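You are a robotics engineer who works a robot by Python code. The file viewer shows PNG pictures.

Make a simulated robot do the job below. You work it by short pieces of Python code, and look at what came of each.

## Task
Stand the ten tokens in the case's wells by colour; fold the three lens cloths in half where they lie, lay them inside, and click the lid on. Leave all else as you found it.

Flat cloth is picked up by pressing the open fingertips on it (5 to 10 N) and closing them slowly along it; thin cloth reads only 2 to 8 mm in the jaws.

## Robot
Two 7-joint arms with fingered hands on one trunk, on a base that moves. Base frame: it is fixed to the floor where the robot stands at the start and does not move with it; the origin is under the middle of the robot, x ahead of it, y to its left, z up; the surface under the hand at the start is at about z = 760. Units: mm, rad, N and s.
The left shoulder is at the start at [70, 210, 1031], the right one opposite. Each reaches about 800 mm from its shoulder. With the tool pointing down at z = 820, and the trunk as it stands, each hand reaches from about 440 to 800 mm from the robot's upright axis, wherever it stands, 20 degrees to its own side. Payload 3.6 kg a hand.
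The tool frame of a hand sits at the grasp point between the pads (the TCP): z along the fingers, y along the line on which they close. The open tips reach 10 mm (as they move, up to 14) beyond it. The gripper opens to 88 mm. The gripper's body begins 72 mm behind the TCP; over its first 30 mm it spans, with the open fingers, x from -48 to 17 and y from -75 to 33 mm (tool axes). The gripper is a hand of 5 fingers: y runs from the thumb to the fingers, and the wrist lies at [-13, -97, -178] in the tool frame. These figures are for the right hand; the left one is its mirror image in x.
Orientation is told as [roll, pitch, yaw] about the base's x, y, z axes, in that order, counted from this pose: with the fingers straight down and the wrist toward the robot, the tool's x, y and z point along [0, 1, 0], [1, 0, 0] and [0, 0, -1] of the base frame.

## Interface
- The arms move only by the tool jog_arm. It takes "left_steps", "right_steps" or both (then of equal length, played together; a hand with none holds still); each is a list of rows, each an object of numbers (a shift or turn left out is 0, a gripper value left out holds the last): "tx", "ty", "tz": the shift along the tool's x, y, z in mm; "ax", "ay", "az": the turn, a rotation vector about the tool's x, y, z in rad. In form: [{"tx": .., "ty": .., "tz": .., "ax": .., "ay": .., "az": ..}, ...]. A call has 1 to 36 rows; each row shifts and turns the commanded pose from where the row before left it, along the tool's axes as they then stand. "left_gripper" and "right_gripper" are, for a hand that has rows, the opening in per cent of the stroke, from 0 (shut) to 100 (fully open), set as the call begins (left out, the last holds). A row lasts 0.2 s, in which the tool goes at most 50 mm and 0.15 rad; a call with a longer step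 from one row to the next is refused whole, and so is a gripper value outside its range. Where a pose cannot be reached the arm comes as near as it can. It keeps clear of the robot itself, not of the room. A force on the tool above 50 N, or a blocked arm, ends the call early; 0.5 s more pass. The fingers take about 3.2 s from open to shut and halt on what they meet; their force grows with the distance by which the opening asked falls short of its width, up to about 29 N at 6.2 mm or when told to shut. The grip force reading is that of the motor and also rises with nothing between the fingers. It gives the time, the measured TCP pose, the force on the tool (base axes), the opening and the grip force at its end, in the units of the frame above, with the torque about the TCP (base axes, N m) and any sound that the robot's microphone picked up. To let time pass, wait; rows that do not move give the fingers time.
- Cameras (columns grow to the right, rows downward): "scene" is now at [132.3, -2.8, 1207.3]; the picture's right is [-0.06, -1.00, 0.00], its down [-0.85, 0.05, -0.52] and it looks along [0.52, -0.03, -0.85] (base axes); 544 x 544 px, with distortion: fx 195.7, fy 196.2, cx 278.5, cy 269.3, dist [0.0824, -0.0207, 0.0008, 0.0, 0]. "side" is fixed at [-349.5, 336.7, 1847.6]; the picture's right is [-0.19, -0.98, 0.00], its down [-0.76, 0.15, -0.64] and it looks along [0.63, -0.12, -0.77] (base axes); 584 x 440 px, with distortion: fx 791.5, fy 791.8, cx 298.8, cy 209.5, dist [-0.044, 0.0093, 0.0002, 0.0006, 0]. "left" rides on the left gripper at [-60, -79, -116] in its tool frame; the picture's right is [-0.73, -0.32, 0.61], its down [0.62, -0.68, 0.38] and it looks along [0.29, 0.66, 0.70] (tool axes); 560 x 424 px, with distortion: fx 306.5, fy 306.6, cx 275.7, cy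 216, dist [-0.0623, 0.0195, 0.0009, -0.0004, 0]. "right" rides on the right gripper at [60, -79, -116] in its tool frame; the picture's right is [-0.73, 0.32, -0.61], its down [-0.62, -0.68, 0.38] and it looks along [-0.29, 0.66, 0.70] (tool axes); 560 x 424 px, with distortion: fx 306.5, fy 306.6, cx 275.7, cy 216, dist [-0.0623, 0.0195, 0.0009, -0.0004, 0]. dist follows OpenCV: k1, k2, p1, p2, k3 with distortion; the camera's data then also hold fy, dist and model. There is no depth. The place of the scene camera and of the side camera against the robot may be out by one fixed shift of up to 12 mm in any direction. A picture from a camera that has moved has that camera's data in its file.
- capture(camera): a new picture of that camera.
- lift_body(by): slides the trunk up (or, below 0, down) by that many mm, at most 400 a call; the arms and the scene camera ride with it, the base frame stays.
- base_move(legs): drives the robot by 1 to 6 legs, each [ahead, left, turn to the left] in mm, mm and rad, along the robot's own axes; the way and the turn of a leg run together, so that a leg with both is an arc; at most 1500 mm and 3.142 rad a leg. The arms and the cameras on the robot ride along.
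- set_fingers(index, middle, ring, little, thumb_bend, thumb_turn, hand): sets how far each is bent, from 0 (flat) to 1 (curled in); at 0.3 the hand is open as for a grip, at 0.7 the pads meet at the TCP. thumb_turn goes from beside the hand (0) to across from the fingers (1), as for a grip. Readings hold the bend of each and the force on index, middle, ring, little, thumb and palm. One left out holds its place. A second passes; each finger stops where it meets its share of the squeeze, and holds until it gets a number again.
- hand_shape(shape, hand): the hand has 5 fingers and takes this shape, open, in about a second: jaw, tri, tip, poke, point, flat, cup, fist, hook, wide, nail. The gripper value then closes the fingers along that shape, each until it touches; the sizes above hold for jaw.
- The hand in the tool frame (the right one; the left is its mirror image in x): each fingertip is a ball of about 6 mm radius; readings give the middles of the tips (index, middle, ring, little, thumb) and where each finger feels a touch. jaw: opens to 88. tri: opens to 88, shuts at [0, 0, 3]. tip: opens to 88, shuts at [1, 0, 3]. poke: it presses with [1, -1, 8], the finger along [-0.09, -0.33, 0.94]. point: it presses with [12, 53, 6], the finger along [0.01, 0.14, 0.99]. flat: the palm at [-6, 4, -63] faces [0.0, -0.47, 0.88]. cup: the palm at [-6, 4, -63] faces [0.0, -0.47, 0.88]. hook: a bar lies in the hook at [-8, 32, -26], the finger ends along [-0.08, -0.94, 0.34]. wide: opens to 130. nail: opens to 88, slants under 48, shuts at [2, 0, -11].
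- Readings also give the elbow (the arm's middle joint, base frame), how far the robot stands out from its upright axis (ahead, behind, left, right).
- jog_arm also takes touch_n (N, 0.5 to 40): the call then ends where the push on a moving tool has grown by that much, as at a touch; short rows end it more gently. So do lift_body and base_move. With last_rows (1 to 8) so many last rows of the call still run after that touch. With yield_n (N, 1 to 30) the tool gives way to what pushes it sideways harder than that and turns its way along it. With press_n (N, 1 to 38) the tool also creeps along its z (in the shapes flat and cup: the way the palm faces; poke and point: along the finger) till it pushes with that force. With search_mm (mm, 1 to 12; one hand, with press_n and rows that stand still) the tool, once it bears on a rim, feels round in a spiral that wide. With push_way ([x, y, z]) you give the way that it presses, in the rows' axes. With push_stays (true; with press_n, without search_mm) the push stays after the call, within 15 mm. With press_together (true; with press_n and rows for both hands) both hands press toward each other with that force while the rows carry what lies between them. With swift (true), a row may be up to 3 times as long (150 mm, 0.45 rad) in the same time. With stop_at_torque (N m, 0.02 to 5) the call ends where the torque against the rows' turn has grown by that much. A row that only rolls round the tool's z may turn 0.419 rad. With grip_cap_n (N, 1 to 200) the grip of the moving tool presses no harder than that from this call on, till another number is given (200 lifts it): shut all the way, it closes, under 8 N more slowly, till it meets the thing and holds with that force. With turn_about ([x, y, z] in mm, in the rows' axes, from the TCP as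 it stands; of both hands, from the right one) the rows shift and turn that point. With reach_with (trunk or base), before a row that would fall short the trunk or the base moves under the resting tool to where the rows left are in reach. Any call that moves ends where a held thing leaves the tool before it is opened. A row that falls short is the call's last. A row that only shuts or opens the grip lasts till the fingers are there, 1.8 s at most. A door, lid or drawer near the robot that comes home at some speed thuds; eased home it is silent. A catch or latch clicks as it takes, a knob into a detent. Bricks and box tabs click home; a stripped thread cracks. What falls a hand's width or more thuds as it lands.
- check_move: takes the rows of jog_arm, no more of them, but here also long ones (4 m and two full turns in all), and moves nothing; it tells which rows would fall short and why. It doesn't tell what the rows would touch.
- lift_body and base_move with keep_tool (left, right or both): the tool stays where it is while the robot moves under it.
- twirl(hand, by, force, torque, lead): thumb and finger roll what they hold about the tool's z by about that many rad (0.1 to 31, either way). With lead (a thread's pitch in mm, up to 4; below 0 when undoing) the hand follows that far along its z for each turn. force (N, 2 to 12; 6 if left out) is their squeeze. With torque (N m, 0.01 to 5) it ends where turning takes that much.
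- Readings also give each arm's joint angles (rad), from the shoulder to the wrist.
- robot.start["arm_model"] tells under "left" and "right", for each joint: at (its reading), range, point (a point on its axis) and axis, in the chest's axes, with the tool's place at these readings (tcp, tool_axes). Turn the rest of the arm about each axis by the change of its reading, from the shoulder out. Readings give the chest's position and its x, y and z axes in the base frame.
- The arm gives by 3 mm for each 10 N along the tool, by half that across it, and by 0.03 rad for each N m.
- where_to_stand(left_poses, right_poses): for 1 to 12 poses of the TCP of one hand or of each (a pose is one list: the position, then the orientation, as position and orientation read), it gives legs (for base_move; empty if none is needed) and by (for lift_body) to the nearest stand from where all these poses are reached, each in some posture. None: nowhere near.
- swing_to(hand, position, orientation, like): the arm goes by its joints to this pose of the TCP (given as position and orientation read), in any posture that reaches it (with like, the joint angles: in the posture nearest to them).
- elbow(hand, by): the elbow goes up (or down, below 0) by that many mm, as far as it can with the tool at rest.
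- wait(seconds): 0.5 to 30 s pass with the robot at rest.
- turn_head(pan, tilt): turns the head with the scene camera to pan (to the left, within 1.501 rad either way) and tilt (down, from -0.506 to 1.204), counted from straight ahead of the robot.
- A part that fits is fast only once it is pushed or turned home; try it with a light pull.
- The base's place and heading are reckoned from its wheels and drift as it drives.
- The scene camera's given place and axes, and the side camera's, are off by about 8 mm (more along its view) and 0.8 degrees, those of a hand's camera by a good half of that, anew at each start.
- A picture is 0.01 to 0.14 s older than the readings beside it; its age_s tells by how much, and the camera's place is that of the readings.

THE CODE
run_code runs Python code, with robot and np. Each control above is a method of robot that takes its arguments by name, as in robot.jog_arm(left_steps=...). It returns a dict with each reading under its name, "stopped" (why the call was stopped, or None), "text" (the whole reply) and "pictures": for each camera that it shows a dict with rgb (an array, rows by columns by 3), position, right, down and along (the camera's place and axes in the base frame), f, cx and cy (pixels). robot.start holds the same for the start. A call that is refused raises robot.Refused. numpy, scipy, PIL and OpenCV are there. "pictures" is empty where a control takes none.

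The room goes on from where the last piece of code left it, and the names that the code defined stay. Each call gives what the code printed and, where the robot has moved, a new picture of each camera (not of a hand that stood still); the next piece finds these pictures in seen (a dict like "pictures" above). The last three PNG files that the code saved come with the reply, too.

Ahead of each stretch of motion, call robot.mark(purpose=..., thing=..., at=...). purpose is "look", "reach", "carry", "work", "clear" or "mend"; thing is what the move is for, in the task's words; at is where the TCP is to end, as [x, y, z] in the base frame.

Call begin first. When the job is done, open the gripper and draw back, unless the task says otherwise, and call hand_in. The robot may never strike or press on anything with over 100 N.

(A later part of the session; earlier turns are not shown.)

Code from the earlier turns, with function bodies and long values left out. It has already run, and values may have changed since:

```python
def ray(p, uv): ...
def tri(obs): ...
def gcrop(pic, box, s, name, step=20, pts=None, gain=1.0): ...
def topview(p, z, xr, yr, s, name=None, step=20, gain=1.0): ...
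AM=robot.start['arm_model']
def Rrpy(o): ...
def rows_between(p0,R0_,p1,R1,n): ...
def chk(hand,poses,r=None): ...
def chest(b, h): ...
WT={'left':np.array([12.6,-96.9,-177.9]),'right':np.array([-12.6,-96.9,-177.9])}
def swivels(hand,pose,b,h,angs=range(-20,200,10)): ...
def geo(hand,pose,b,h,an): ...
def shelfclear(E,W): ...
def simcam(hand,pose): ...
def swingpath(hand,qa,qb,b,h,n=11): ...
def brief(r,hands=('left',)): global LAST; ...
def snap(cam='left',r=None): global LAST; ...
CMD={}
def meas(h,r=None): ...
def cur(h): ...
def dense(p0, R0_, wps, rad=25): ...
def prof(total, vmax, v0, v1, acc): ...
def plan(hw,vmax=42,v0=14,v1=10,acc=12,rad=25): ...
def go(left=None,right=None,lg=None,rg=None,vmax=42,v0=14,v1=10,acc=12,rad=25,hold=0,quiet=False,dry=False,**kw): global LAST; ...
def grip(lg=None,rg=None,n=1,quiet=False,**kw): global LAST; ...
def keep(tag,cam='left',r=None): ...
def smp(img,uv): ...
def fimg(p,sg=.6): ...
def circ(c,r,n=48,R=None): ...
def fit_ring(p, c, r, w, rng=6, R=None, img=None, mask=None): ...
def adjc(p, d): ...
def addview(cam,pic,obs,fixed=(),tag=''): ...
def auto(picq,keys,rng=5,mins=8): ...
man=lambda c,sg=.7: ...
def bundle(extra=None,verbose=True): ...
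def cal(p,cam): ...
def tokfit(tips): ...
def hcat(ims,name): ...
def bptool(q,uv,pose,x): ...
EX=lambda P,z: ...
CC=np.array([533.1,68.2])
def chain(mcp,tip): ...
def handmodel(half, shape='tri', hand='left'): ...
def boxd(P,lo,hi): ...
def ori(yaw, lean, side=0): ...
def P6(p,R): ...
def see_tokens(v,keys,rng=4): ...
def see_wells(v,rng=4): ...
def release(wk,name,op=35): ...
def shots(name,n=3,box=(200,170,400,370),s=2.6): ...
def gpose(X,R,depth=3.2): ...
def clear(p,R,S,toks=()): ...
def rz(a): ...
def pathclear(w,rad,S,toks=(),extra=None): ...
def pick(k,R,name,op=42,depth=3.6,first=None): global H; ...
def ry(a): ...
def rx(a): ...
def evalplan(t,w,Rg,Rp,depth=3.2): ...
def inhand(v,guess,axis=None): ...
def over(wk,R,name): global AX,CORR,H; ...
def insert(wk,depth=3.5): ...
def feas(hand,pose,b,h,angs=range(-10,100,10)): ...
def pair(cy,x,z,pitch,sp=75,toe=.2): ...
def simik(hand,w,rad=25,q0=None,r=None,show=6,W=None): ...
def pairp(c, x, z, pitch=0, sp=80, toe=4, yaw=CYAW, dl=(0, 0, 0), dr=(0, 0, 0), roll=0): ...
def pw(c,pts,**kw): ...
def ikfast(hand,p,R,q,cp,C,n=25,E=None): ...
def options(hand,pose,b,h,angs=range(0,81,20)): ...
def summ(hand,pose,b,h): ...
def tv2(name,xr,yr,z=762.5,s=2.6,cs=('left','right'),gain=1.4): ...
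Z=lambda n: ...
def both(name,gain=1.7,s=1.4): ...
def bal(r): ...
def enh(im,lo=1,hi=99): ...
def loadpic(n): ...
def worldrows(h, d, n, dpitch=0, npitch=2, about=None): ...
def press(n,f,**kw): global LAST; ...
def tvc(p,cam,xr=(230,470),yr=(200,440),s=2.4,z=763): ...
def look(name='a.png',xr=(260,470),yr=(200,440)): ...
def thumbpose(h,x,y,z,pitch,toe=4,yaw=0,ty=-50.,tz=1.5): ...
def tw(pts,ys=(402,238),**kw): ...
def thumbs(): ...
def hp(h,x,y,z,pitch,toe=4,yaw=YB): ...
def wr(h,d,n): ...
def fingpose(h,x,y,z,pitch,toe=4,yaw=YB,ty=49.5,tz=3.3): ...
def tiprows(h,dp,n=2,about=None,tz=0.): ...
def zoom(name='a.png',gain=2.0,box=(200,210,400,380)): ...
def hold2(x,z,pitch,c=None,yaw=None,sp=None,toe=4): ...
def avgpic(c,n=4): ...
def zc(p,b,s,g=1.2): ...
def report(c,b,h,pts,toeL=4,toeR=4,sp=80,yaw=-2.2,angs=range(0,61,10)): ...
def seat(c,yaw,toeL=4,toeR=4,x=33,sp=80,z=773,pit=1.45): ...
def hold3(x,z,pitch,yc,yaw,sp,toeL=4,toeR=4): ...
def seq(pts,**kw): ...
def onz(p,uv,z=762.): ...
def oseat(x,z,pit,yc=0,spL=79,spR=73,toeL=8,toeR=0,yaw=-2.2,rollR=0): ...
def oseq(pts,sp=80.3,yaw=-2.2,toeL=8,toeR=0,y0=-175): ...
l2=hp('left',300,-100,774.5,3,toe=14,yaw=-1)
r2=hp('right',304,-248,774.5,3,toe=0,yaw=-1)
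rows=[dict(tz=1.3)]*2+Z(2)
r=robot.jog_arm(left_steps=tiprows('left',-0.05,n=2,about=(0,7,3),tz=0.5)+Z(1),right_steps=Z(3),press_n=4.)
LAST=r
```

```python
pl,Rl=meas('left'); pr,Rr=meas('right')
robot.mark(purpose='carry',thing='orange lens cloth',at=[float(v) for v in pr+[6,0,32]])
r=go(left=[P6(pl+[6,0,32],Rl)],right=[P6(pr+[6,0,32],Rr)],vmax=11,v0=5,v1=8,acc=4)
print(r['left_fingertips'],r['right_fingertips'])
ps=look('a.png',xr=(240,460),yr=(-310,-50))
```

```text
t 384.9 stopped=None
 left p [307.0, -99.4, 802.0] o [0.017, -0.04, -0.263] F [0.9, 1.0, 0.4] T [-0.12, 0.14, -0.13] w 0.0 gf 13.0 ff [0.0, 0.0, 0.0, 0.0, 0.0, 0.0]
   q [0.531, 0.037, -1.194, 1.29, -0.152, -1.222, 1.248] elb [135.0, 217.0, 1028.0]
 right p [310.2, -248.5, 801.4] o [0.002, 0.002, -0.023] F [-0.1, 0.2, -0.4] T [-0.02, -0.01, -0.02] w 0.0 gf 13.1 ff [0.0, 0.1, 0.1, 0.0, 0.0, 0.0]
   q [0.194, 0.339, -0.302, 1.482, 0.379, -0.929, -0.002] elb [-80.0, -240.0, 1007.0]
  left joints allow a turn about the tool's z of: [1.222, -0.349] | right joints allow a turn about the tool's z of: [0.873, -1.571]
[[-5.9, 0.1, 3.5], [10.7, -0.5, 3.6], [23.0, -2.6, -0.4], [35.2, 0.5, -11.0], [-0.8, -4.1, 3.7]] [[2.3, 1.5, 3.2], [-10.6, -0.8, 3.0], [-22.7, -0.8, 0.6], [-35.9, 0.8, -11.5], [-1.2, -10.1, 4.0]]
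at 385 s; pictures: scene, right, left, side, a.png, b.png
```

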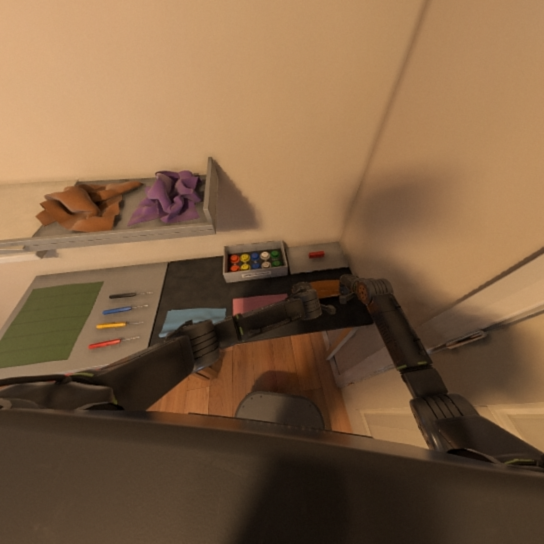

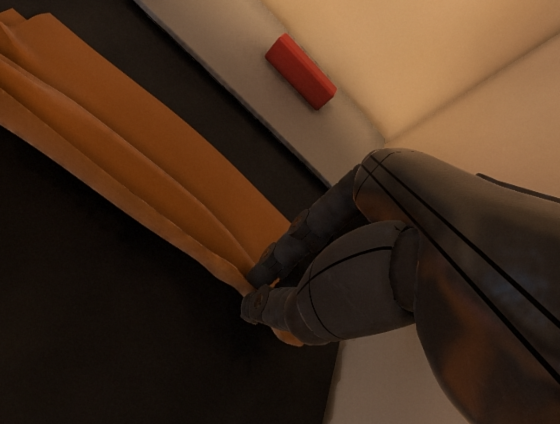

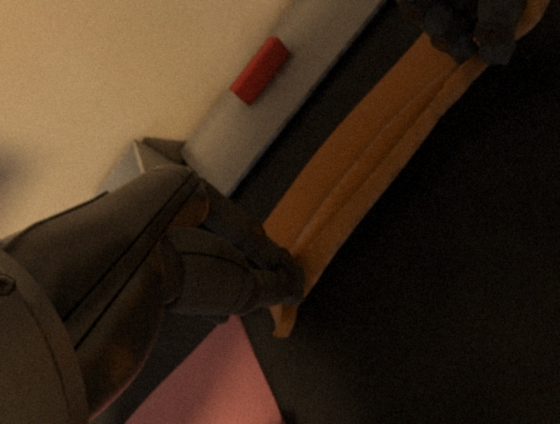

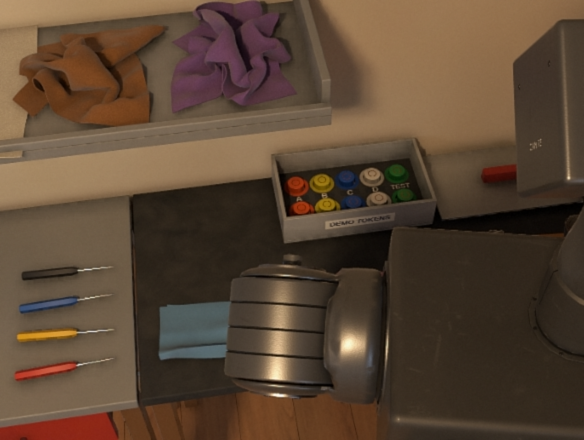

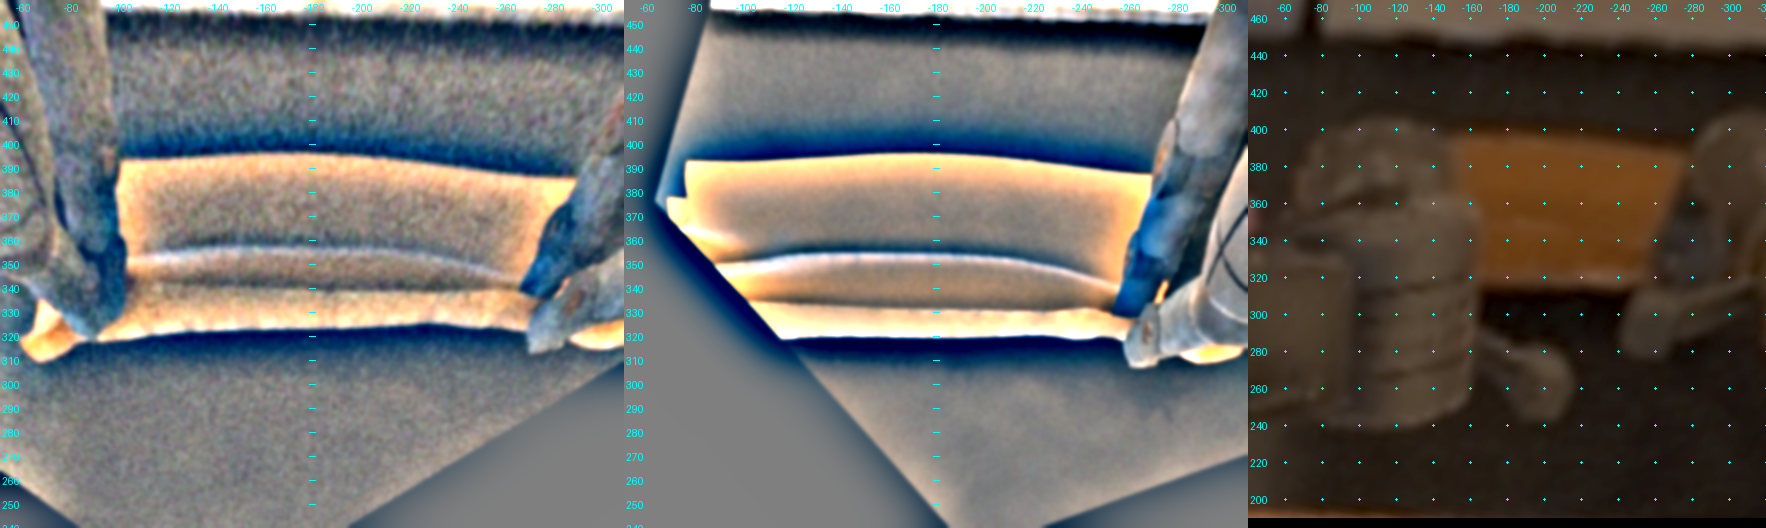

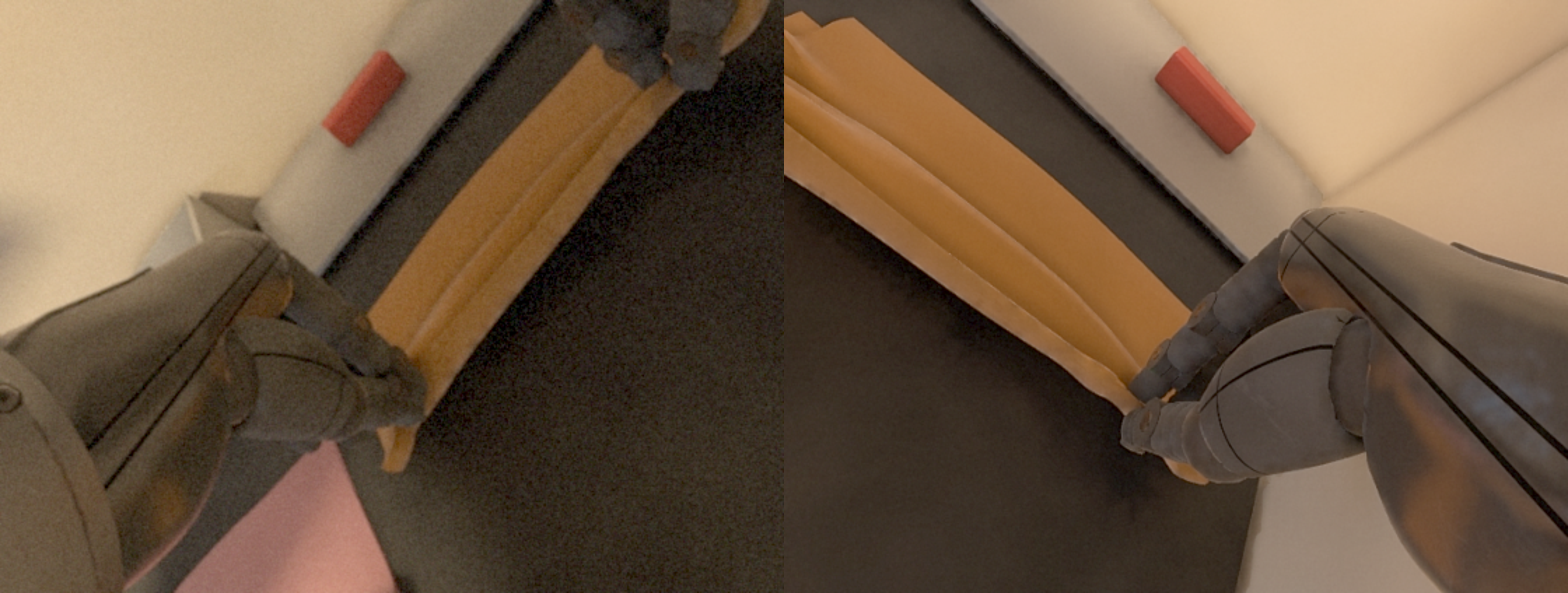

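```python
W1=seq([(335,860,8,-170,-1.0,74),(372,930,20,-160,-3,74)],toeL=13,toeR=1)
simik('right',W1['right'],show=5); simik('left',W1['left'],show=5); go(**W1,dry=True)
pts=[(-70,935,24),(20,915,26),(52,885,27),(30,845,22),(-15,818,12),(-38,803,6)]
for b,h in [((-122,78,0),258),((-122,78,0),235)]:
    print(b,h); report(np.array(CC[:2]),b,h,pts,toeL=8,toeR=8,sp=74,yaw=-1.6,angs=range(0,41,10))
print(AM['left']['range'])
```

```text
[ 310.1 -247.5  802.9] [ 0.2   0.34 -0.3   1.48  0.38 -0.93 -0.  ] [ -78.6 -242.1 1006.2] err 0.0
    [ 321.9 -245.7  831.5] [ 0.19  0.35 -0.29  1.56  0.38 -0.93  0.  ] [ -80.3 -245.  1007.1] err 0.0
    [ 334.1 -243.5  859.8] [ 0.2   0.35 -0.28  1.62  0.39 -0.93  0.  ] [ -79.7 -247.3 1008.1] err 0.0
    [ 350.9 -238.9  895. ] [ 0.2   0.33 -0.26  1.69  0.34 -0.9   0.04] [ -77.4 -242.6 1006.7] err 0.0
    [ 368.1 -233.9  930. ] [ 0.21  0.31 -0.24  1.74  0.3  -0.87  0.06] [ -71.7 -236.  1005.3] err 0.0
    [ 306.5 -100.4  803.7] [ 0.53  0.04 -1.19  1.29 -0.15 -1.22  1.25] [ 135.8  215.9 1028.8] err 0.0
    [321.4 -98.2 831.9] [ 0.56  0.06 -1.18  1.37 -0.16 -1.27  1.23] [ 144.6  221.3 1033.1] err 0.0
    [336.4 -95.7 859.9] [ 0.59  0.08 -1.17  1.43 -0.17 -1.32  1.22] [ 153.7  225.6 1038.2] err 0.0
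    [356.1 -91.1 895. ] [ 0.62  0.12 -1.17  1.51 -0.22 -1.35  1.2 ] [ 165.1  235.  1044.8] err 0.0
    [375.9 -86.1 930. ] [ 0.66  0.16 -1.18  1.58 -0.27 -1.36  1.18] [ 176.7  243.8 1052.7] err 0.0
7 rows every row is in reach
left fingertips at the last pose, as now bent (base frame): [[376.0, -91.0, 925.0], [380.0, -75.0, 925.0], [380.0, -62.0, 929.0], [382.0, -51.0, 942.0], [374.0, -85.0, 923.0]]
right fingertips at the last pose, as now bent (base frame): [[371.0, -231.0, 926.0], [369.0, -245.0, 924.0], [367.0, -257.0, 928.0], [364.0, -270.0, 939.0], [361.0, -235.0, 921.0]]
(-122, 78, 0) 258
(-70, 935, 24)  | l: 0:(y260 z994 q1 -0.06 q6 -0.85) 20:(y325 z1004 q1 0.17 q6 -0.91) 40:(y378 z1035 q1 0.37 q6 -0.96) | r: 0:(y-110 z992 q1 -0.05 q6 -0.87) 10:(y-144 z994 q1 0.07 q6 -0.91) 20:(y-176 z1002 q1 0.19 q6 -0.94) 30:(y-205 z1015 q1 0.29 q6 -0.97) 40:(y-230 z1033 q1 0.39 q6 -1.00)
(20, 915, 26)  | l: 0:(y245 z1028 q1 -0.11 q6 -0.60) 20:(y293 z1036 q1 0.07 q6 -0.65) 40:(y333 z1058 q1 0.22 q6 -0.69) | r: 0:(y-97 z1023 q1 -0.10 q6 -0.63) 10:(y-123 z1025 q1 -0.00 q6 -0.66) 20:(y-147 z1031 q1 0.09 q6 -0.69) 30:(y-169 z1041 q1 0.17 q6 -0.71) 40:(y-189 z1055 q1 0.25 q6 -0.73)
(52, 885, 27)  | l: 0:(y239 z1053 q1 -0.14 q6 -0.39) 20:(y273 z1058 q1 0.00 q6 -0.44) 40:(y300 z1074 q1 0.11 q6 -0.48) | r: 0:(y-92 z1045 q1 -0.12 q6 -0.43) 10:(y-111 z1047 q1 -0.04 q6 -0.46) 20:(y-129 z1051 q1 0.03 q6 -0.49) 30:(y-145 z1058 q1 0.09 q6 -0.51) 40:(y-159 z1068 q1 0.15 q6 -0.54)
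(30, 845, 22)  | l: 0:(y240 z1048 q1 -0.13 q6 -0.41) 20:(y271 z1053 q1 -0.00 q6 -0.44) 40:(y297 z1066 q1 0.10 q6 -0.48) | r: 0:(y-93 z1040 q1 -0.11 q6 -0.44) 10:(y-110 z1041 q1 -0.04 q6 -0.47) 20:(y-127 z1045 q1 0.02 q6 -0.49) 30:(y-142 z1052 q1 0.09 q6 -0.51) 40:(y-155 z1060 q1 0.14 q6 -0.54)
(-15, 818, 12)  | l: 0:(y244 z1031 q1 -0.12 q6 -0.62) 20:(y281 z1037 q1 0.03 q6 -0.64) 40:(y312 z1053 q1 0.15 q6 -0.65) | r: 0:(y-96 z1025 q1 -0.10 q6 -0.65) 10:(y-117 z1027 q1 -0.02 q6 -0.67) 20:(y-136 z1031 q1 0.05 q6 -0.68) 30:(y-154 z1039 q1 0.12 q6 -0.69) 40:(y-169 z1049 q1 0.18 q6 -0.69)
(-38, 803, 6)  | l: 0:(y245 z1027 q1 -0.11 q6 -0.73) 20:(y284 z1033 q1 0.04 q6 -0.74) 40:(y315 z1050 q1 0.16 q6 -0.73) | r: 0:(y-97 z1022 q1 -0.10 q6 -0.75) 10:(y-118 z1023 q1 -0.02 q6 -0.77) 20:(y-138 z1028 q1 0.06 q6 -0.77) 30:(y-156 z1035 q1 0.13 q6 -0.77) 40:(y-172 z1046 q1 0.19 q6 -0.77)
(-122, 78, 0) 235
(-70, 935, 24)  | l: 0:(y258 z973 q1 -0.07 q6 -0.92) 20:(y325 z984 q1 0.17 q6 -0.98) 40:(y381 z1016 q1 0.38 q6 -1.02) | r: 0:(y-108 z970 q1 -0.06 q6 -0.94) 10:(y-143 z973 q1 0.07 q6 -0.98) 20:(y-176 z982 q1 0.19 q6 -1.01) 30:(y-206 z995 q1 0.30 q6 -1.04) 40:(y-232 z1014 q1 0.39 q6 -1.06)
(20, 915, 26)  | l: 0:(y245 z1006 q1 -0.12 q6 -0.68) 20:(y296 z1015 q1 0.08 q6 -0.72) 40:(y338 z1039 q1 0.24 q6 -0.75) | r: 0:(y-97 z1001 q1 -0.10 q6 -0.70) 10:(y-124 z1004 q1 0.00 q6 -0.73) 20:(y-149 z1010 q1 0.10 q6 -0.75) 30:(y-173 z1021 q1 0.18 q6 -0.78) 40:(y-194 z1035 q1 0.26 q6 -0.80)
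(52, 885, 27)  | l: 0:(y240 z1027 q1 -0.13 q6 -0.48) 20:(y278 z1033 q1 0.02 q6 -0.52) 40:(y310 z1051 q1 0.15 q6 -0.56) | r: 0:(y-93 z1020 q1 -0.12 q6 -0.51) 10:(y-114 z1022 q1 -0.03 q6 -0.54) 20:(y-134 z1027 q1 0.04 q6 -0.56) 30:(y-152 z1035 q1 0.12 q6 -0.59) 40:(y-168 z1046 q1 0.18 q6 -0.61)
(30, 845, 22)  | l: 0:(y241 z1020 q1 -0.13 q6 -0.50) 20:(y278 z1026 q1 0.02 q6 -0.53) 40:(y308 z1043 q1 0.14 q6 -0.56) | r: 0:(y-94 z1014 q1 -0.11 q6 -0.53) 10:(y-114 z1015 q1 -0.03 q6 -0.55) 20:(y-133 z1020 q1 0.04 q6 -0.58) 30:(y-151 z1027 q1 0.11 q6 -0.60) 40:(y-166 z1037 q1 0.17 q6 -0.61)
(-15, 818, 12)  | l: 0:(y245 z1006 q1 -0.12 q6 -0.71) 20:(y287 z1012 q1 0.05 q6 -0.73) 40:(y322 z1031 q1 0.18 q6 -0.73) | r: 0:(y-97 z1000 q1 -0.10 q6 -0.74) 10:(y-120 z1002 q1 -0.01 q6 -0.75) 20:(y-141 z1007 q1 0.07 q6 -0.76) 30:(y-161 z1015 q1 0.15 q6 -0.77) 40:(y-178 z1027 q1 0.21 q6 -0.77)
(-38, 803, 6)  | l: 0:(y246 z1002 q1 -0.11 q6 -0.82) 20:(y289 z1009 q1 0.06 q6 -0.82) 40:(y325 z1028 q1 0.19 q6 -0.81) | r: 0:(y-98 z997 q1 -0.10 q6 -0.84) 10:(y-121 z999 q1 -0.01 q6 -0.85) 20:(y-143 z1004 q1 0.08 q6 -0.85) 30:(y-163 z1012 q1 0.15 q6 -0.85) 40:(y-181 z1024 q1 0.22 q6 -0.85)
[[-1.15192, 2.96706], [-0.40143, 2.56563], [-2.56563, 2.56563], [0.03491, 2.51327], [-2.86234, 2.86234], [-1.41372, 1.41372], [-3.00197, 3.00197]]
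at 387 s; pictures: scene, side
```

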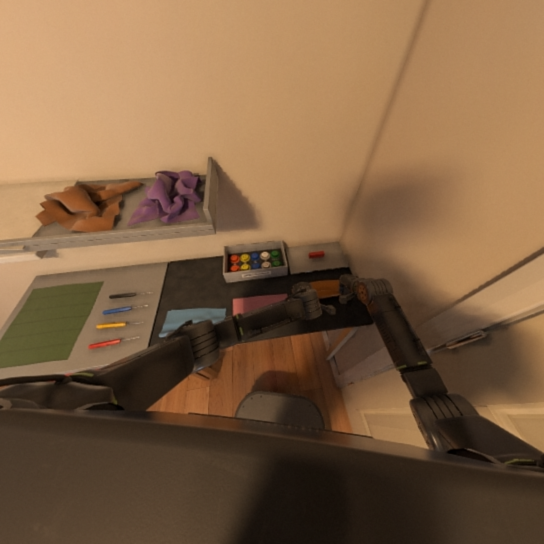

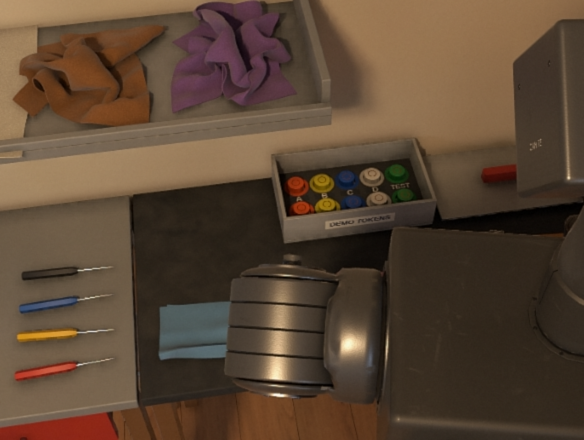

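```python
W1=seq([(335,860,9,-170,-1.0,74),(374,932,23,-158,-4,74)],toeL=12,toeR=2)
robot.mark(purpose='carry',thing='orange lens cloth',at=[493.,-5.,803.])
r=go(**W1,vmax=26,v0=8,v1=8,acc=7)
ps={c:avgpic(c) for c in ('scene','left','right')}
hcat([gcrop(ps[c],(0,0,560,424),1.4,None,0,gain=1.7) for c in ('left','right')],'b.png')
```

```text
t 389.7 stopped=None
 left p [379.8, -83.2, 929.7] o [0.087, -0.387, -0.29] F [0.1, -0.5, 0.4] T [0.03, 0.03, -0.02] w 0.0 gf 12.7 ff [0.0, 0.0, 0.1, 0.1, 0.1, 0.1]
   q [0.648, 0.168, -1.19, 1.583, -0.332, -1.351, 1.211] elb [174.0, 248.0, 1050.0]
 right p [368.9, -231.8, 930.6] o [-0.019, -0.398, -0.026] F [1.0, 0.0, 0.4] T [0.01, 0.13, -0.03] w 0.0 gf 13.0 ff [0.0, 0.1, 0.0, 0.0, 0.0, 0.1]
   q [0.182, 0.3, -0.237, 1.759, 0.274, -0.813, 0.056] elb [-79.0, -230.0, 1003.1]
  left joints allow a turn about the tool's z of: [3.142, -0.349] | right joints allow a turn about the tool's z of: [0.524, -3.665]
at 390 s; pictures: scene, right, left, side, b.png
```

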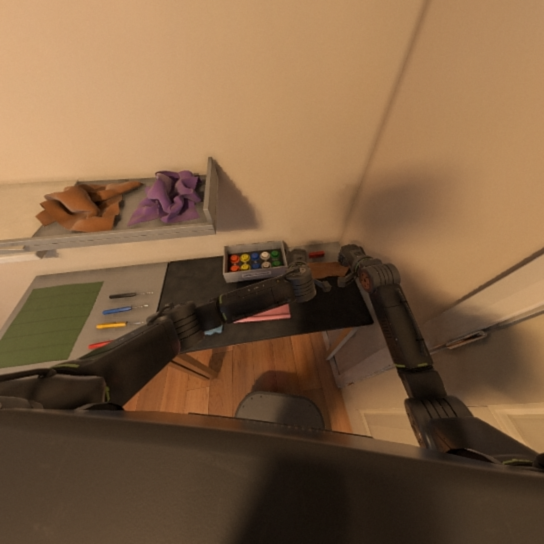

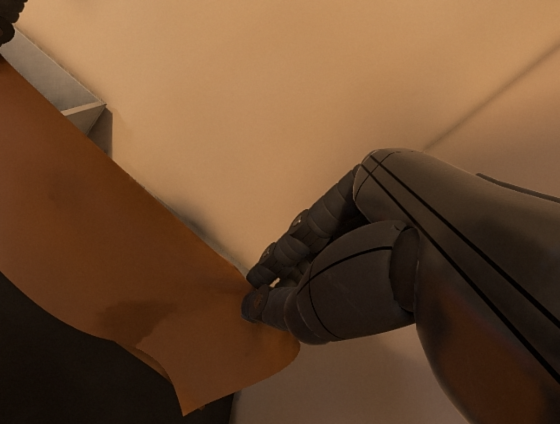

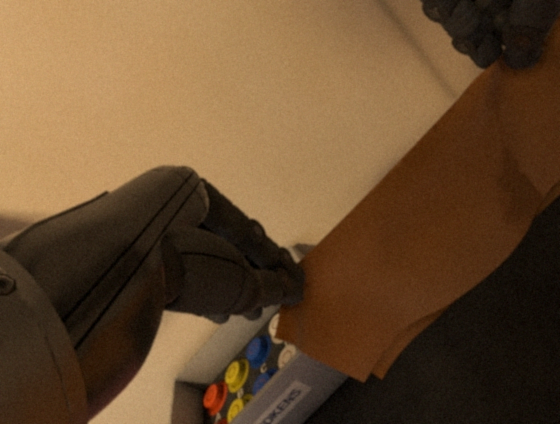

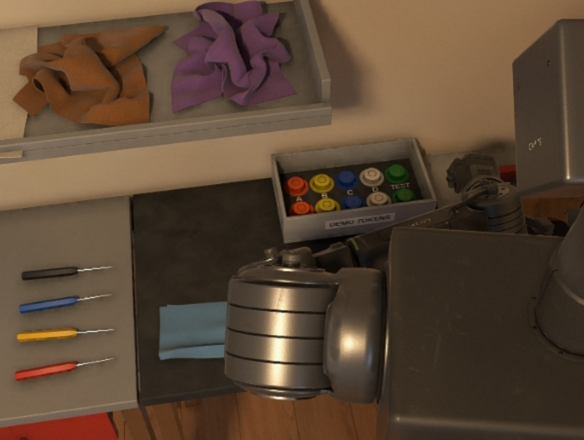

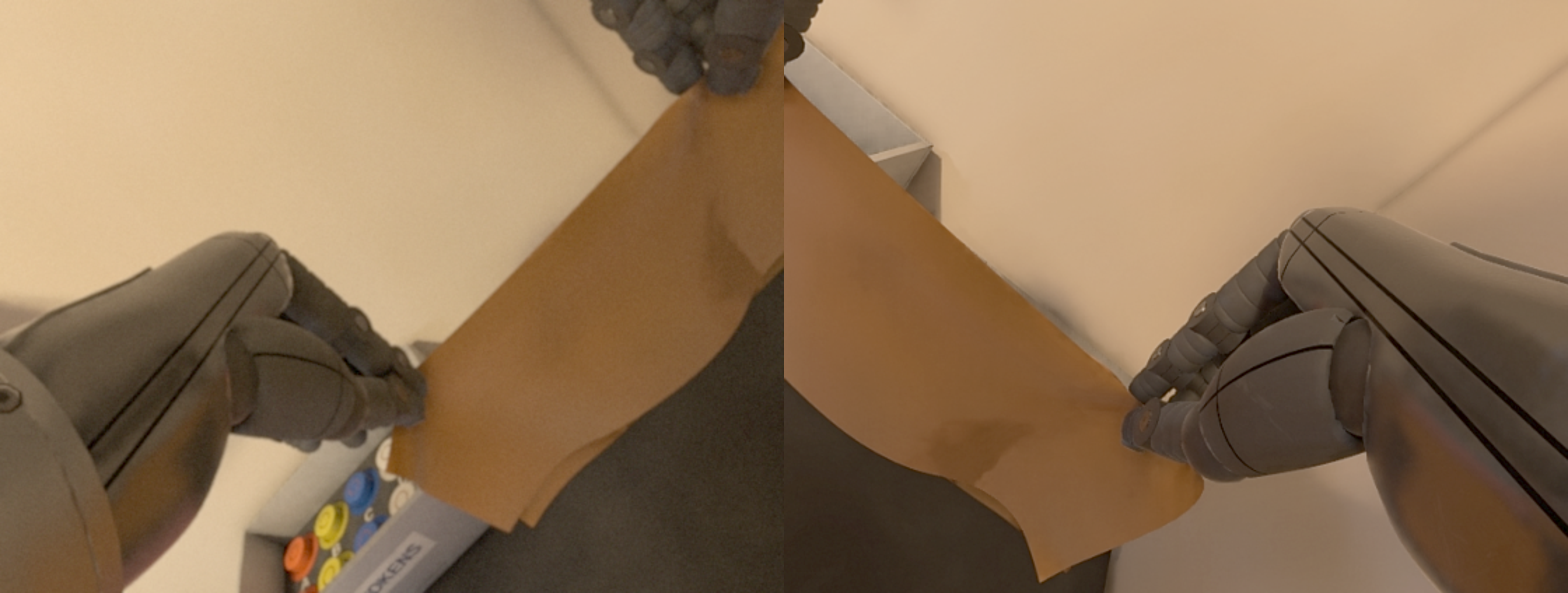

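```python
def pinchpts():
    o={}
    for h in ('left','right'):
        p,R=meas(h); T=np.array(LAST[h+'_fingertips']); o[h]=p+R@((T[4]*2+T[0]+T[1])/4)
    return o
def onplane(p,uv,off=0.):
    P=pinchpts(); a=P['left']; u=a-P['right']; u[2]=0; u/=np.linalg.norm(u); n=np.array([u[1],-u[0],0]); m=(P['left']+P['right'])/2
    o,d=ray(p,uv); X=o+d*((m+n*off-o)@n)/(d@n); return np.array([(X-m)@u,X[2]-m[2],X[2]])
print(pinchpts())
L_=cal(ps['left'],'left'); R_=cal(ps['right'],'right')
for uv in [(364,380),(381,379),(277,337),(445,310),(500,265)]: print('L',uv,onplane(L_,uv),onplane(L_,uv,-10))
for uv in [(184,415),(299,345),(115,340),(40,310)]: print('R',uv,onplane(R_,uv),onplane(R_,uv,-10))
print(tri([(L_,(540,205)),(R_,(115,340))]))
```

```text
{'left': array([379.9, -82.1, 925.7]), 'right': array([ 365.7, -234.5,  925.5])}
L (364, 380) [101.5 -92.4 833.2] [ 95.6 -78.8 846.8]
L (381, 379) [  94.7 -103.   822.6] [ 89.4 -88.6 837. ]
L (277, 337) [104.6 -17.6 908. ] [ 98.5  -9.8 915.8]
L (445, 310) [ 32.6 -95.5 830.1] [ 32.  -81.6 844. ]
L (500, 265) [  -9.8 -100.2  825.5] [ -7.  -85.9 839.7]
R (184, 415) [-110.5 -108.6  817.1] [-102.2  -90.9  834.7]
R (299, 345) [-109.1   -7.7  917.9] [-101.     0.5  926.1]
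R (115, 340) [-44.7 -84.4 841.2] [-42.6 -69.1 856.6]
R (40, 310) [  -4.7 -100.   825.6] [ -6.3 -83.1 842.5]
(array([ 362.5, -201.4,  848.8]), [1.1, 1.1])
at 390 s; pictures: none, as the robot has not moved
```

```python
W=seq([(378,948,26,-150,-7,74)],toeL=10,toeR=4)
r=go(**W,vmax=20,v0=10,v1=10,quiet=True)
r=robot.base_move(legs=[[23,-9,0.27]]); CMD.clear(); brief(r,('left','right')); print(r['robot x, y, heading'],r['chest position'],pinchpts())
ps={c:avgpic(c) for c in ('scene','left','right','side')}
topview(cal(ps['scene'],'scene'),825.5,(300,660),(-200,300),2,'a.png',20,1.4)
hcat([gcrop(ps[c],(0,0,560,424),1.4,None,0,gain=1.7) for c in ('left','right')],'b.png')
```

```text
t 394.5 stopped=None
 left p [436.3, 62.3, 945.6] o [0.084, -0.445, -0.037] F [1.0, 0.1, 0.5] T [-0.02, 0.12, -0.09] w 0.0 gf 12.9 ff [0.0, 0.0, 0.0, 0.0, 0.0, 0.0]
   q [0.661, 0.22, -1.203, 1.646, -0.353, -1.335, 1.222] elb [145.0, 331.0, 1054.0]
 right p [459.5, -85.2, 946.0] o [-0.04, -0.452, 0.229] F [1.3, 0.6, 1.1] T [-0.05, 0.23, -0.04] w 0.0 gf 12.8 ff [0.1, 0.0, 0.0, 0.0, 0.0, 0.0]
   q [0.154, 0.258, -0.227, 1.817, 0.182, -0.803, 0.084] elb [21.0, -201.0, 998.0]
[-118.6, 85.3, -0.004] [-116.8, 81.8, 1288.3] {'left': array([436.3,  63.3, 941.6]), 'right': array([457.3, -88.6, 940.8])}
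at 395 s; pictures: scene, right, left, side, a.png, b.png
```

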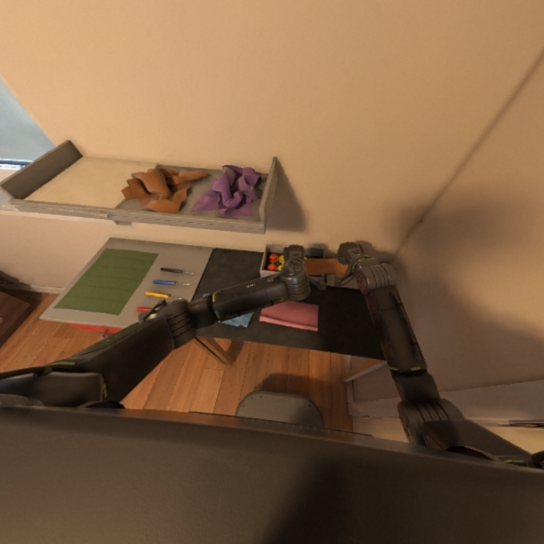

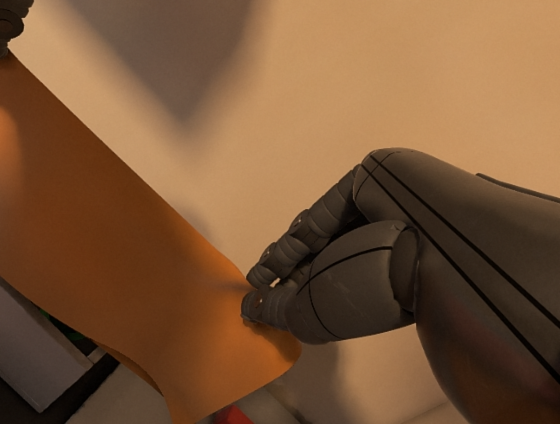

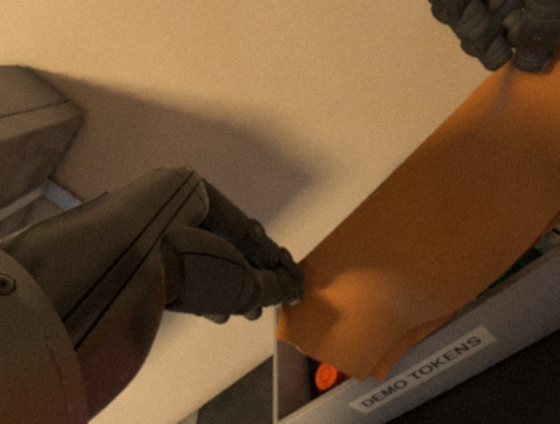

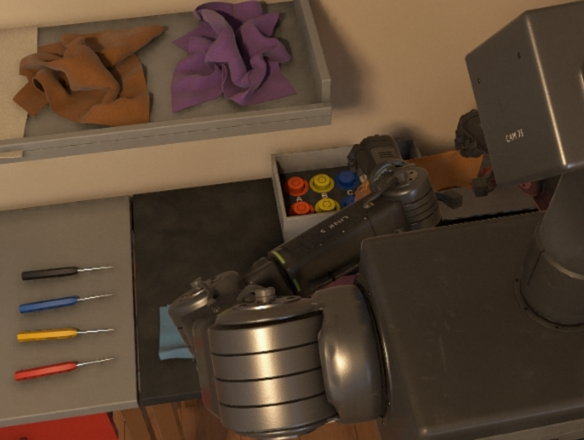

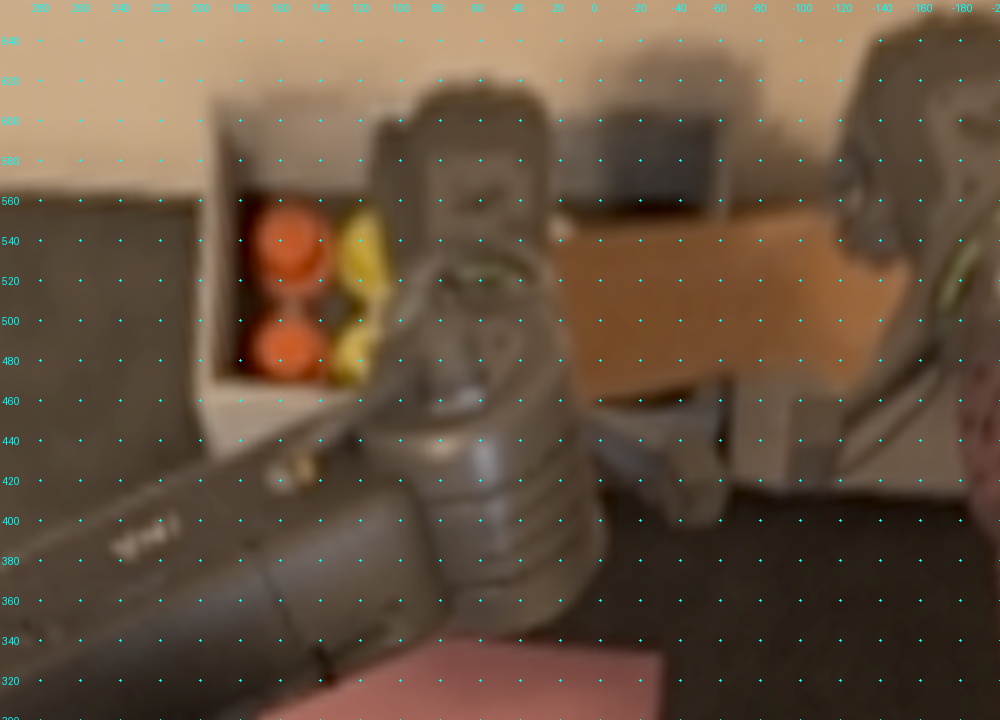

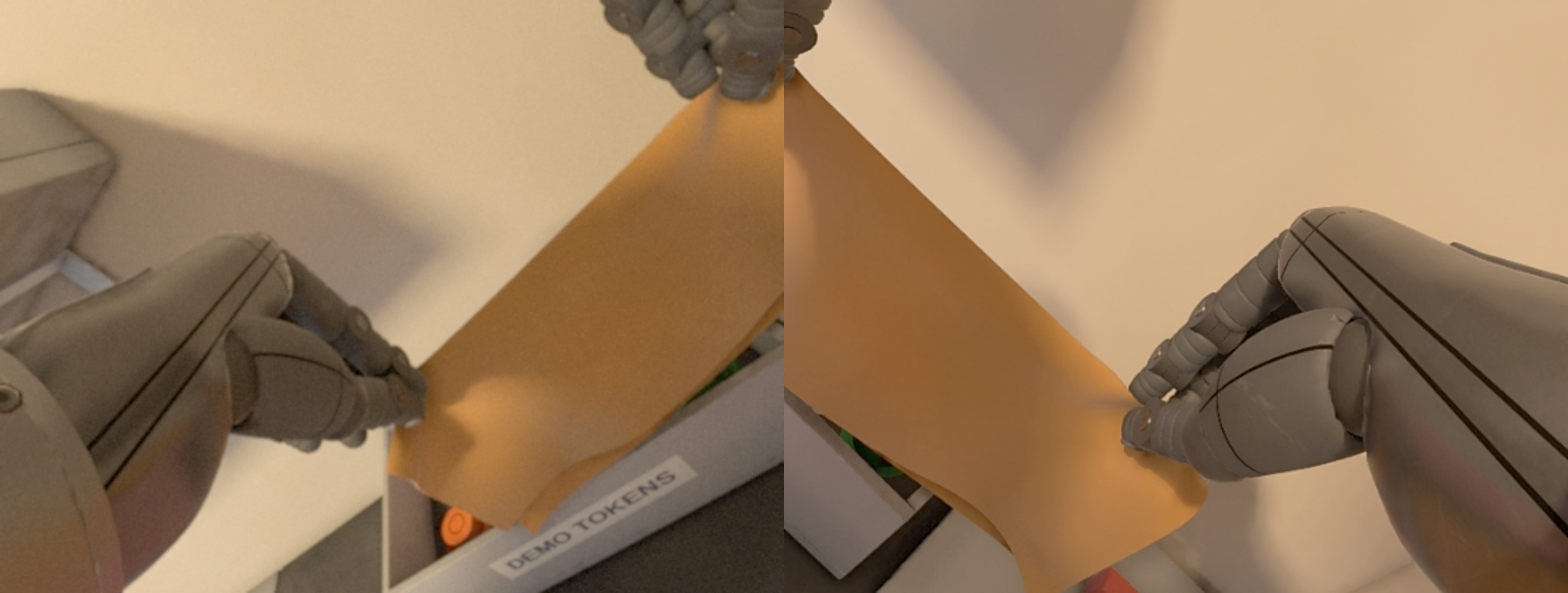

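```python
def cseq(pts,sp=74,toe=7,dy=0.):
    return seq([(x,z,pi,CC[1]+dy-0.028*(x-CC[0]),-1.6,sp) for x,z,pi in pts],toeL=toe,toeR=toe)
def pathclear(W,half=3):
    for h in ('left','right'):
        S=handmodel(half,'jaw',h)
        for w in W[h]:
            p=np.array(w[:3]); R=Rrpy(w[3:]); wr_=p+R@WT[h]
            sh=np.linalg.norm([max(367-wr_[0],0),max(142-wr_[1],0),max(1120-wr_[2],0)])-55
            print(h,p.round(0),clear(p,R,S),'shelf %.0f'%sh)
WA=cseq([(480,946,27),(515,928,28),(565,912,28),(582,900,28)])
WB=cseq([(580,878,27),(555,842,21),(518,818,12),(498,808,7),(494,804,6)])
pathclear(WA); pathclear(WB)
go(left=WA['left']+WB['left'],right=WA['right']+WB['right'],dry=True)
simik('right',WA['right']+WB['right'],show=7); simik('left',WA['left']+WB['left'],show=7);
```

```text
left [482. 144. 946.] {} shelf 21
left [517. 143. 928.] {} shelf 26
left [567. 141. 912.] {} shelf 40
left [584. 141. 900.] {'wall': 6.8} shelf 52
right [478.  -4. 946.] {} shelf 129
right [513.  -5. 928.] {} shelf 131
right [563.  -7. 912.] {} shelf 138
right [580.  -7. 900.] {'wall': 6.7} shelf 145
left [582. 141. 878.] {'wall': 8.0} shelf 71
left [557. 142. 842.] {} shelf 91
left [520. 143. 818.] {'left': 10.7} shelf 93
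left [500. 143. 808.] {'front': 9.0, 'left': 9.6} shelf 92
left [496. 143. 804.] {'front': 4.1, 'left': 9.6} shelf 94
right [578.  -7. 878.] {'wall': 8.0} shelf 156
right [553.  -6. 842.] {} shelf 168
right [516.  -5. 818.] {'right': 10.7} shelf 169
right [496.  -5. 808.] {'front': 9.1, 'right': 9.6} shelf 168
right [492.  -5. 804.] {'front': 4.2, 'right': 9.6} shelf 169
11 rows every row is in reach
left fingertips at the last pose, as now bent (base frame): [[495.0, 137.0, 802.0], [499.0, 152.0, 801.0], [497.0, 166.0, 805.0], [501.0, 177.0, 816.0], [492.0, 142.0, 800.0]]
right fingertips at the last pose, as now bent (base frame): [[493.0, -2.0, 801.0], [492.0, -16.0, 800.0], [493.0, -28.0, 804.0], [494.0, -41.0, 816.0], [482.0, -7.0, 799.0]]
    [459.5 -85.2 946. ] [ 0.16  0.26 -0.23  1.82  0.18 -0.81  0.08] [  23.6 -201.9  997.4] err 0.0
    [495.4  -4.8 937. ] [ 0.24 -0.07 -0.26  1.61 -0.28 -0.76  0.23] [  50.1 -101.3  998. ] err 0.0
    [559.1  -6.6 912.4] [ 0.44 -0.09 -0.22  1.23 -0.3  -0.57  0.28] [ 105.8  -96.  1024.2] err 0.0
    [578.9  -7.1 889. ] [ 0.53 -0.11 -0.19  1.02 -0.34 -0.46  0.32] [ 127.5  -91.1 1039. ] err 0.0
    [551.4  -6.3 843.5] [ 0.49 -0.11 -0.21  0.98 -0.3  -0.5   0.31] [ 117.5  -92.1 1032.1] err 0.0
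    [505.9  -5.1 813. ] [ 0.42 -0.09 -0.23  1.08 -0.18 -0.71  0.23] [ 101.1  -96.2 1021.5] err 0.0
    [491.9  -4.7 804. ] [ 0.41 -0.09 -0.23  1.09 -0.15 -0.77  0.22] [  97.1  -96.4 1019.2] err 0.0
    [436.3  62.3 945.6] [ 0.66  0.22 -1.2   1.65 -0.35 -1.33  1.22] [ 147.4  330.4 1053.8] err 0.0
    [499.6 143.2 937. ] [ 0.72  0.45 -1.15  1.57 -0.2  -0.93  1.18] [ 150.8  398.9 1079.8] err 0.0
    [563.2 141.4 912.4] [ 0.81  0.3  -1.15  1.18 -0.22 -0.7   1.21] [ 177.5  354.7 1088.8] err 0.0
    [583.1 140.8 889. ] [ 0.83  0.21 -1.14  0.96 -0.26 -0.57  1.24] [ 185.7  326.9 1091.2] err 0.0
    [555.6 141.6 843.5] [ 0.8   0.2  -1.18  0.92 -0.16 -0.57  1.2 ] [ 178.3  324.7 1082.4] err 0.0
    [510.1 142.9 813. ] [ 0.79  0.25 -1.24  1.02  0.14 -0.69  1.04] [ 173.7  340.  1080.4] err 0.0
    [496.1 143.3 804. ] [ 0.78  0.26 -1.25  1.04  0.22 -0.73  1.  ] [ 172.3  342.7 1079.7] err 0.0
at 397 s; pictures: scene, side
```

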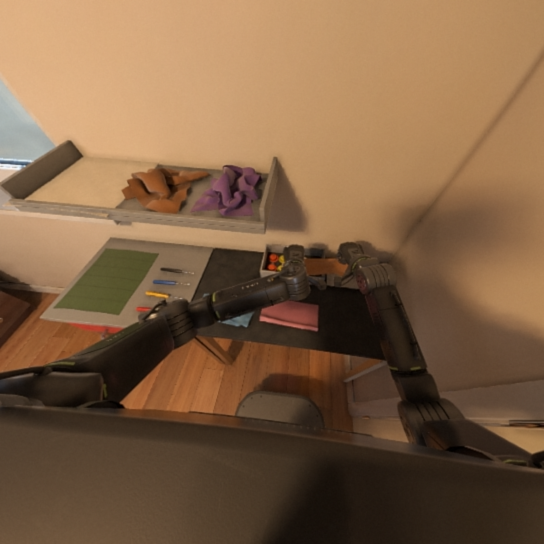

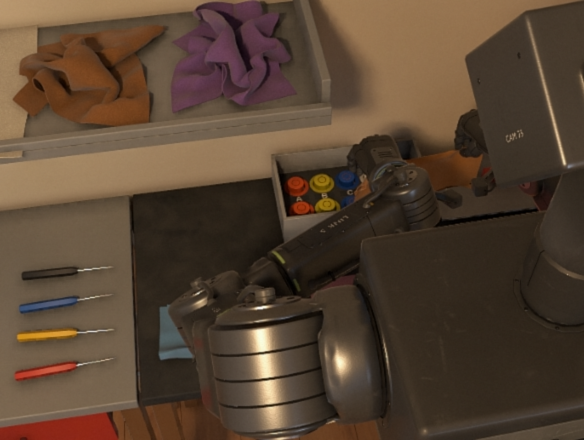

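```python
WA=cseq([(480,946,28),(518,928,31),(566,912,36),(587,900,38)])
WB=cseq([(584,876,37),(556,841,28),(520,818,15),(499,808,7),(494,805,5)])
pathclear({h:WA[h][-2:]+WB[h] for h in WA})
go(left=WA['left']+WB['left'],right=WA['right']+WB['right'],dry=True)
r=go(**WA,vmax=30,v0=10,v1=6,acc=7,hold=1)
ps={c:avgpic(c) for c in ('scene','left','right','side')}
hcat([gcrop(ps[c],(0,0,560,424),1.4,None,0,gain=1.7) for c in ('left','right')],'b.png')
gcrop(ps['side'],(250,90,480,260),5,'a.png',0,gain=1.3)
```

```text
left [568. 141. 912.] {} shelf 65
left [589. 141. 900.] {'wall': 9.3} shelf 83
left [586. 141. 876.] {'wall': 11.8} shelf 104
left [558. 142. 841.] {} shelf 111
left [522. 143. 818.] {'left': 10.7} shelf 100
left [501. 143. 808.] {'front': 9.9, 'left': 9.6} shelf 92
left [496. 143. 805.] {'front': 5.2, 'left': 9.6} shelf 91
right [564.  -7. 912.] {} shelf 151
right [585.  -7. 900.] {'wall': 9.3} shelf 163
right [582.  -7. 876.] {'wall': 11.7} shelf 177
right [554.  -6. 841.] {} shelf 181
right [518.  -5. 818.] {'right': 10.7} shelf 173
right [497.  -5. 808.] {'front': 9.9, 'right': 9.6} shelf 168
right [492.  -5. 805.] {'front': 5.2, 'right': 9.6} shelf 168
13 rows every row is in reach
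left fingertips at the last pose, as now bent (base frame): [[495.0, 137.0, 803.0], [498.0, 152.0, 802.0], [497.0, 166.0, 806.0], [501.0, 177.0, 818.0], [492.0, 142.0, 802.0]]
right fingertips at the last pose, as now bent (base frame): [[493.0, -2.0, 802.0], [492.0, -17.0, 801.0], [493.0, -29.0, 806.0], [494.0, -41.0, 817.0], [482.0, -8.0, 801.0]]
t 403.0 stopped=None
 left p [588.3, 140.5, 901.0] o [0.094, -0.656, -0.183] F [0.3, -0.1, 1.5] T [0.03, 0.18, -0.11] w 0.0 gf 13.1 ff [0.1, 0.0, 0.0, 0.0, 0.0, 0.0]
   q [0.759, 0.192, -1.07, 0.953, -0.703, -0.536, 1.531] elb [170.0, 324.0, 1076.0]
 right p [584.0, -7.7, 900.5] o [-0.094, -0.655, 0.126] F [2.2, 0.9, 1.5] T [-0.08, 0.33, -0.12] w 0.0 gf 13.2 ff [0.0, 0.0, 0.0, 0.0, 0.0, 0.0]
   q [0.529, 0.023, -0.459, 1.012, -0.78, -0.367, 1.004] elb [125.0, -124.0, 1037.0]
  left joints allow a turn about the tool's z of: [1.571, -1.047] | right joints allow a turn about the tool's z of: [0.524, -1.745]
at 403 s; pictures: scene, right, left, side, b.png, a.png
```

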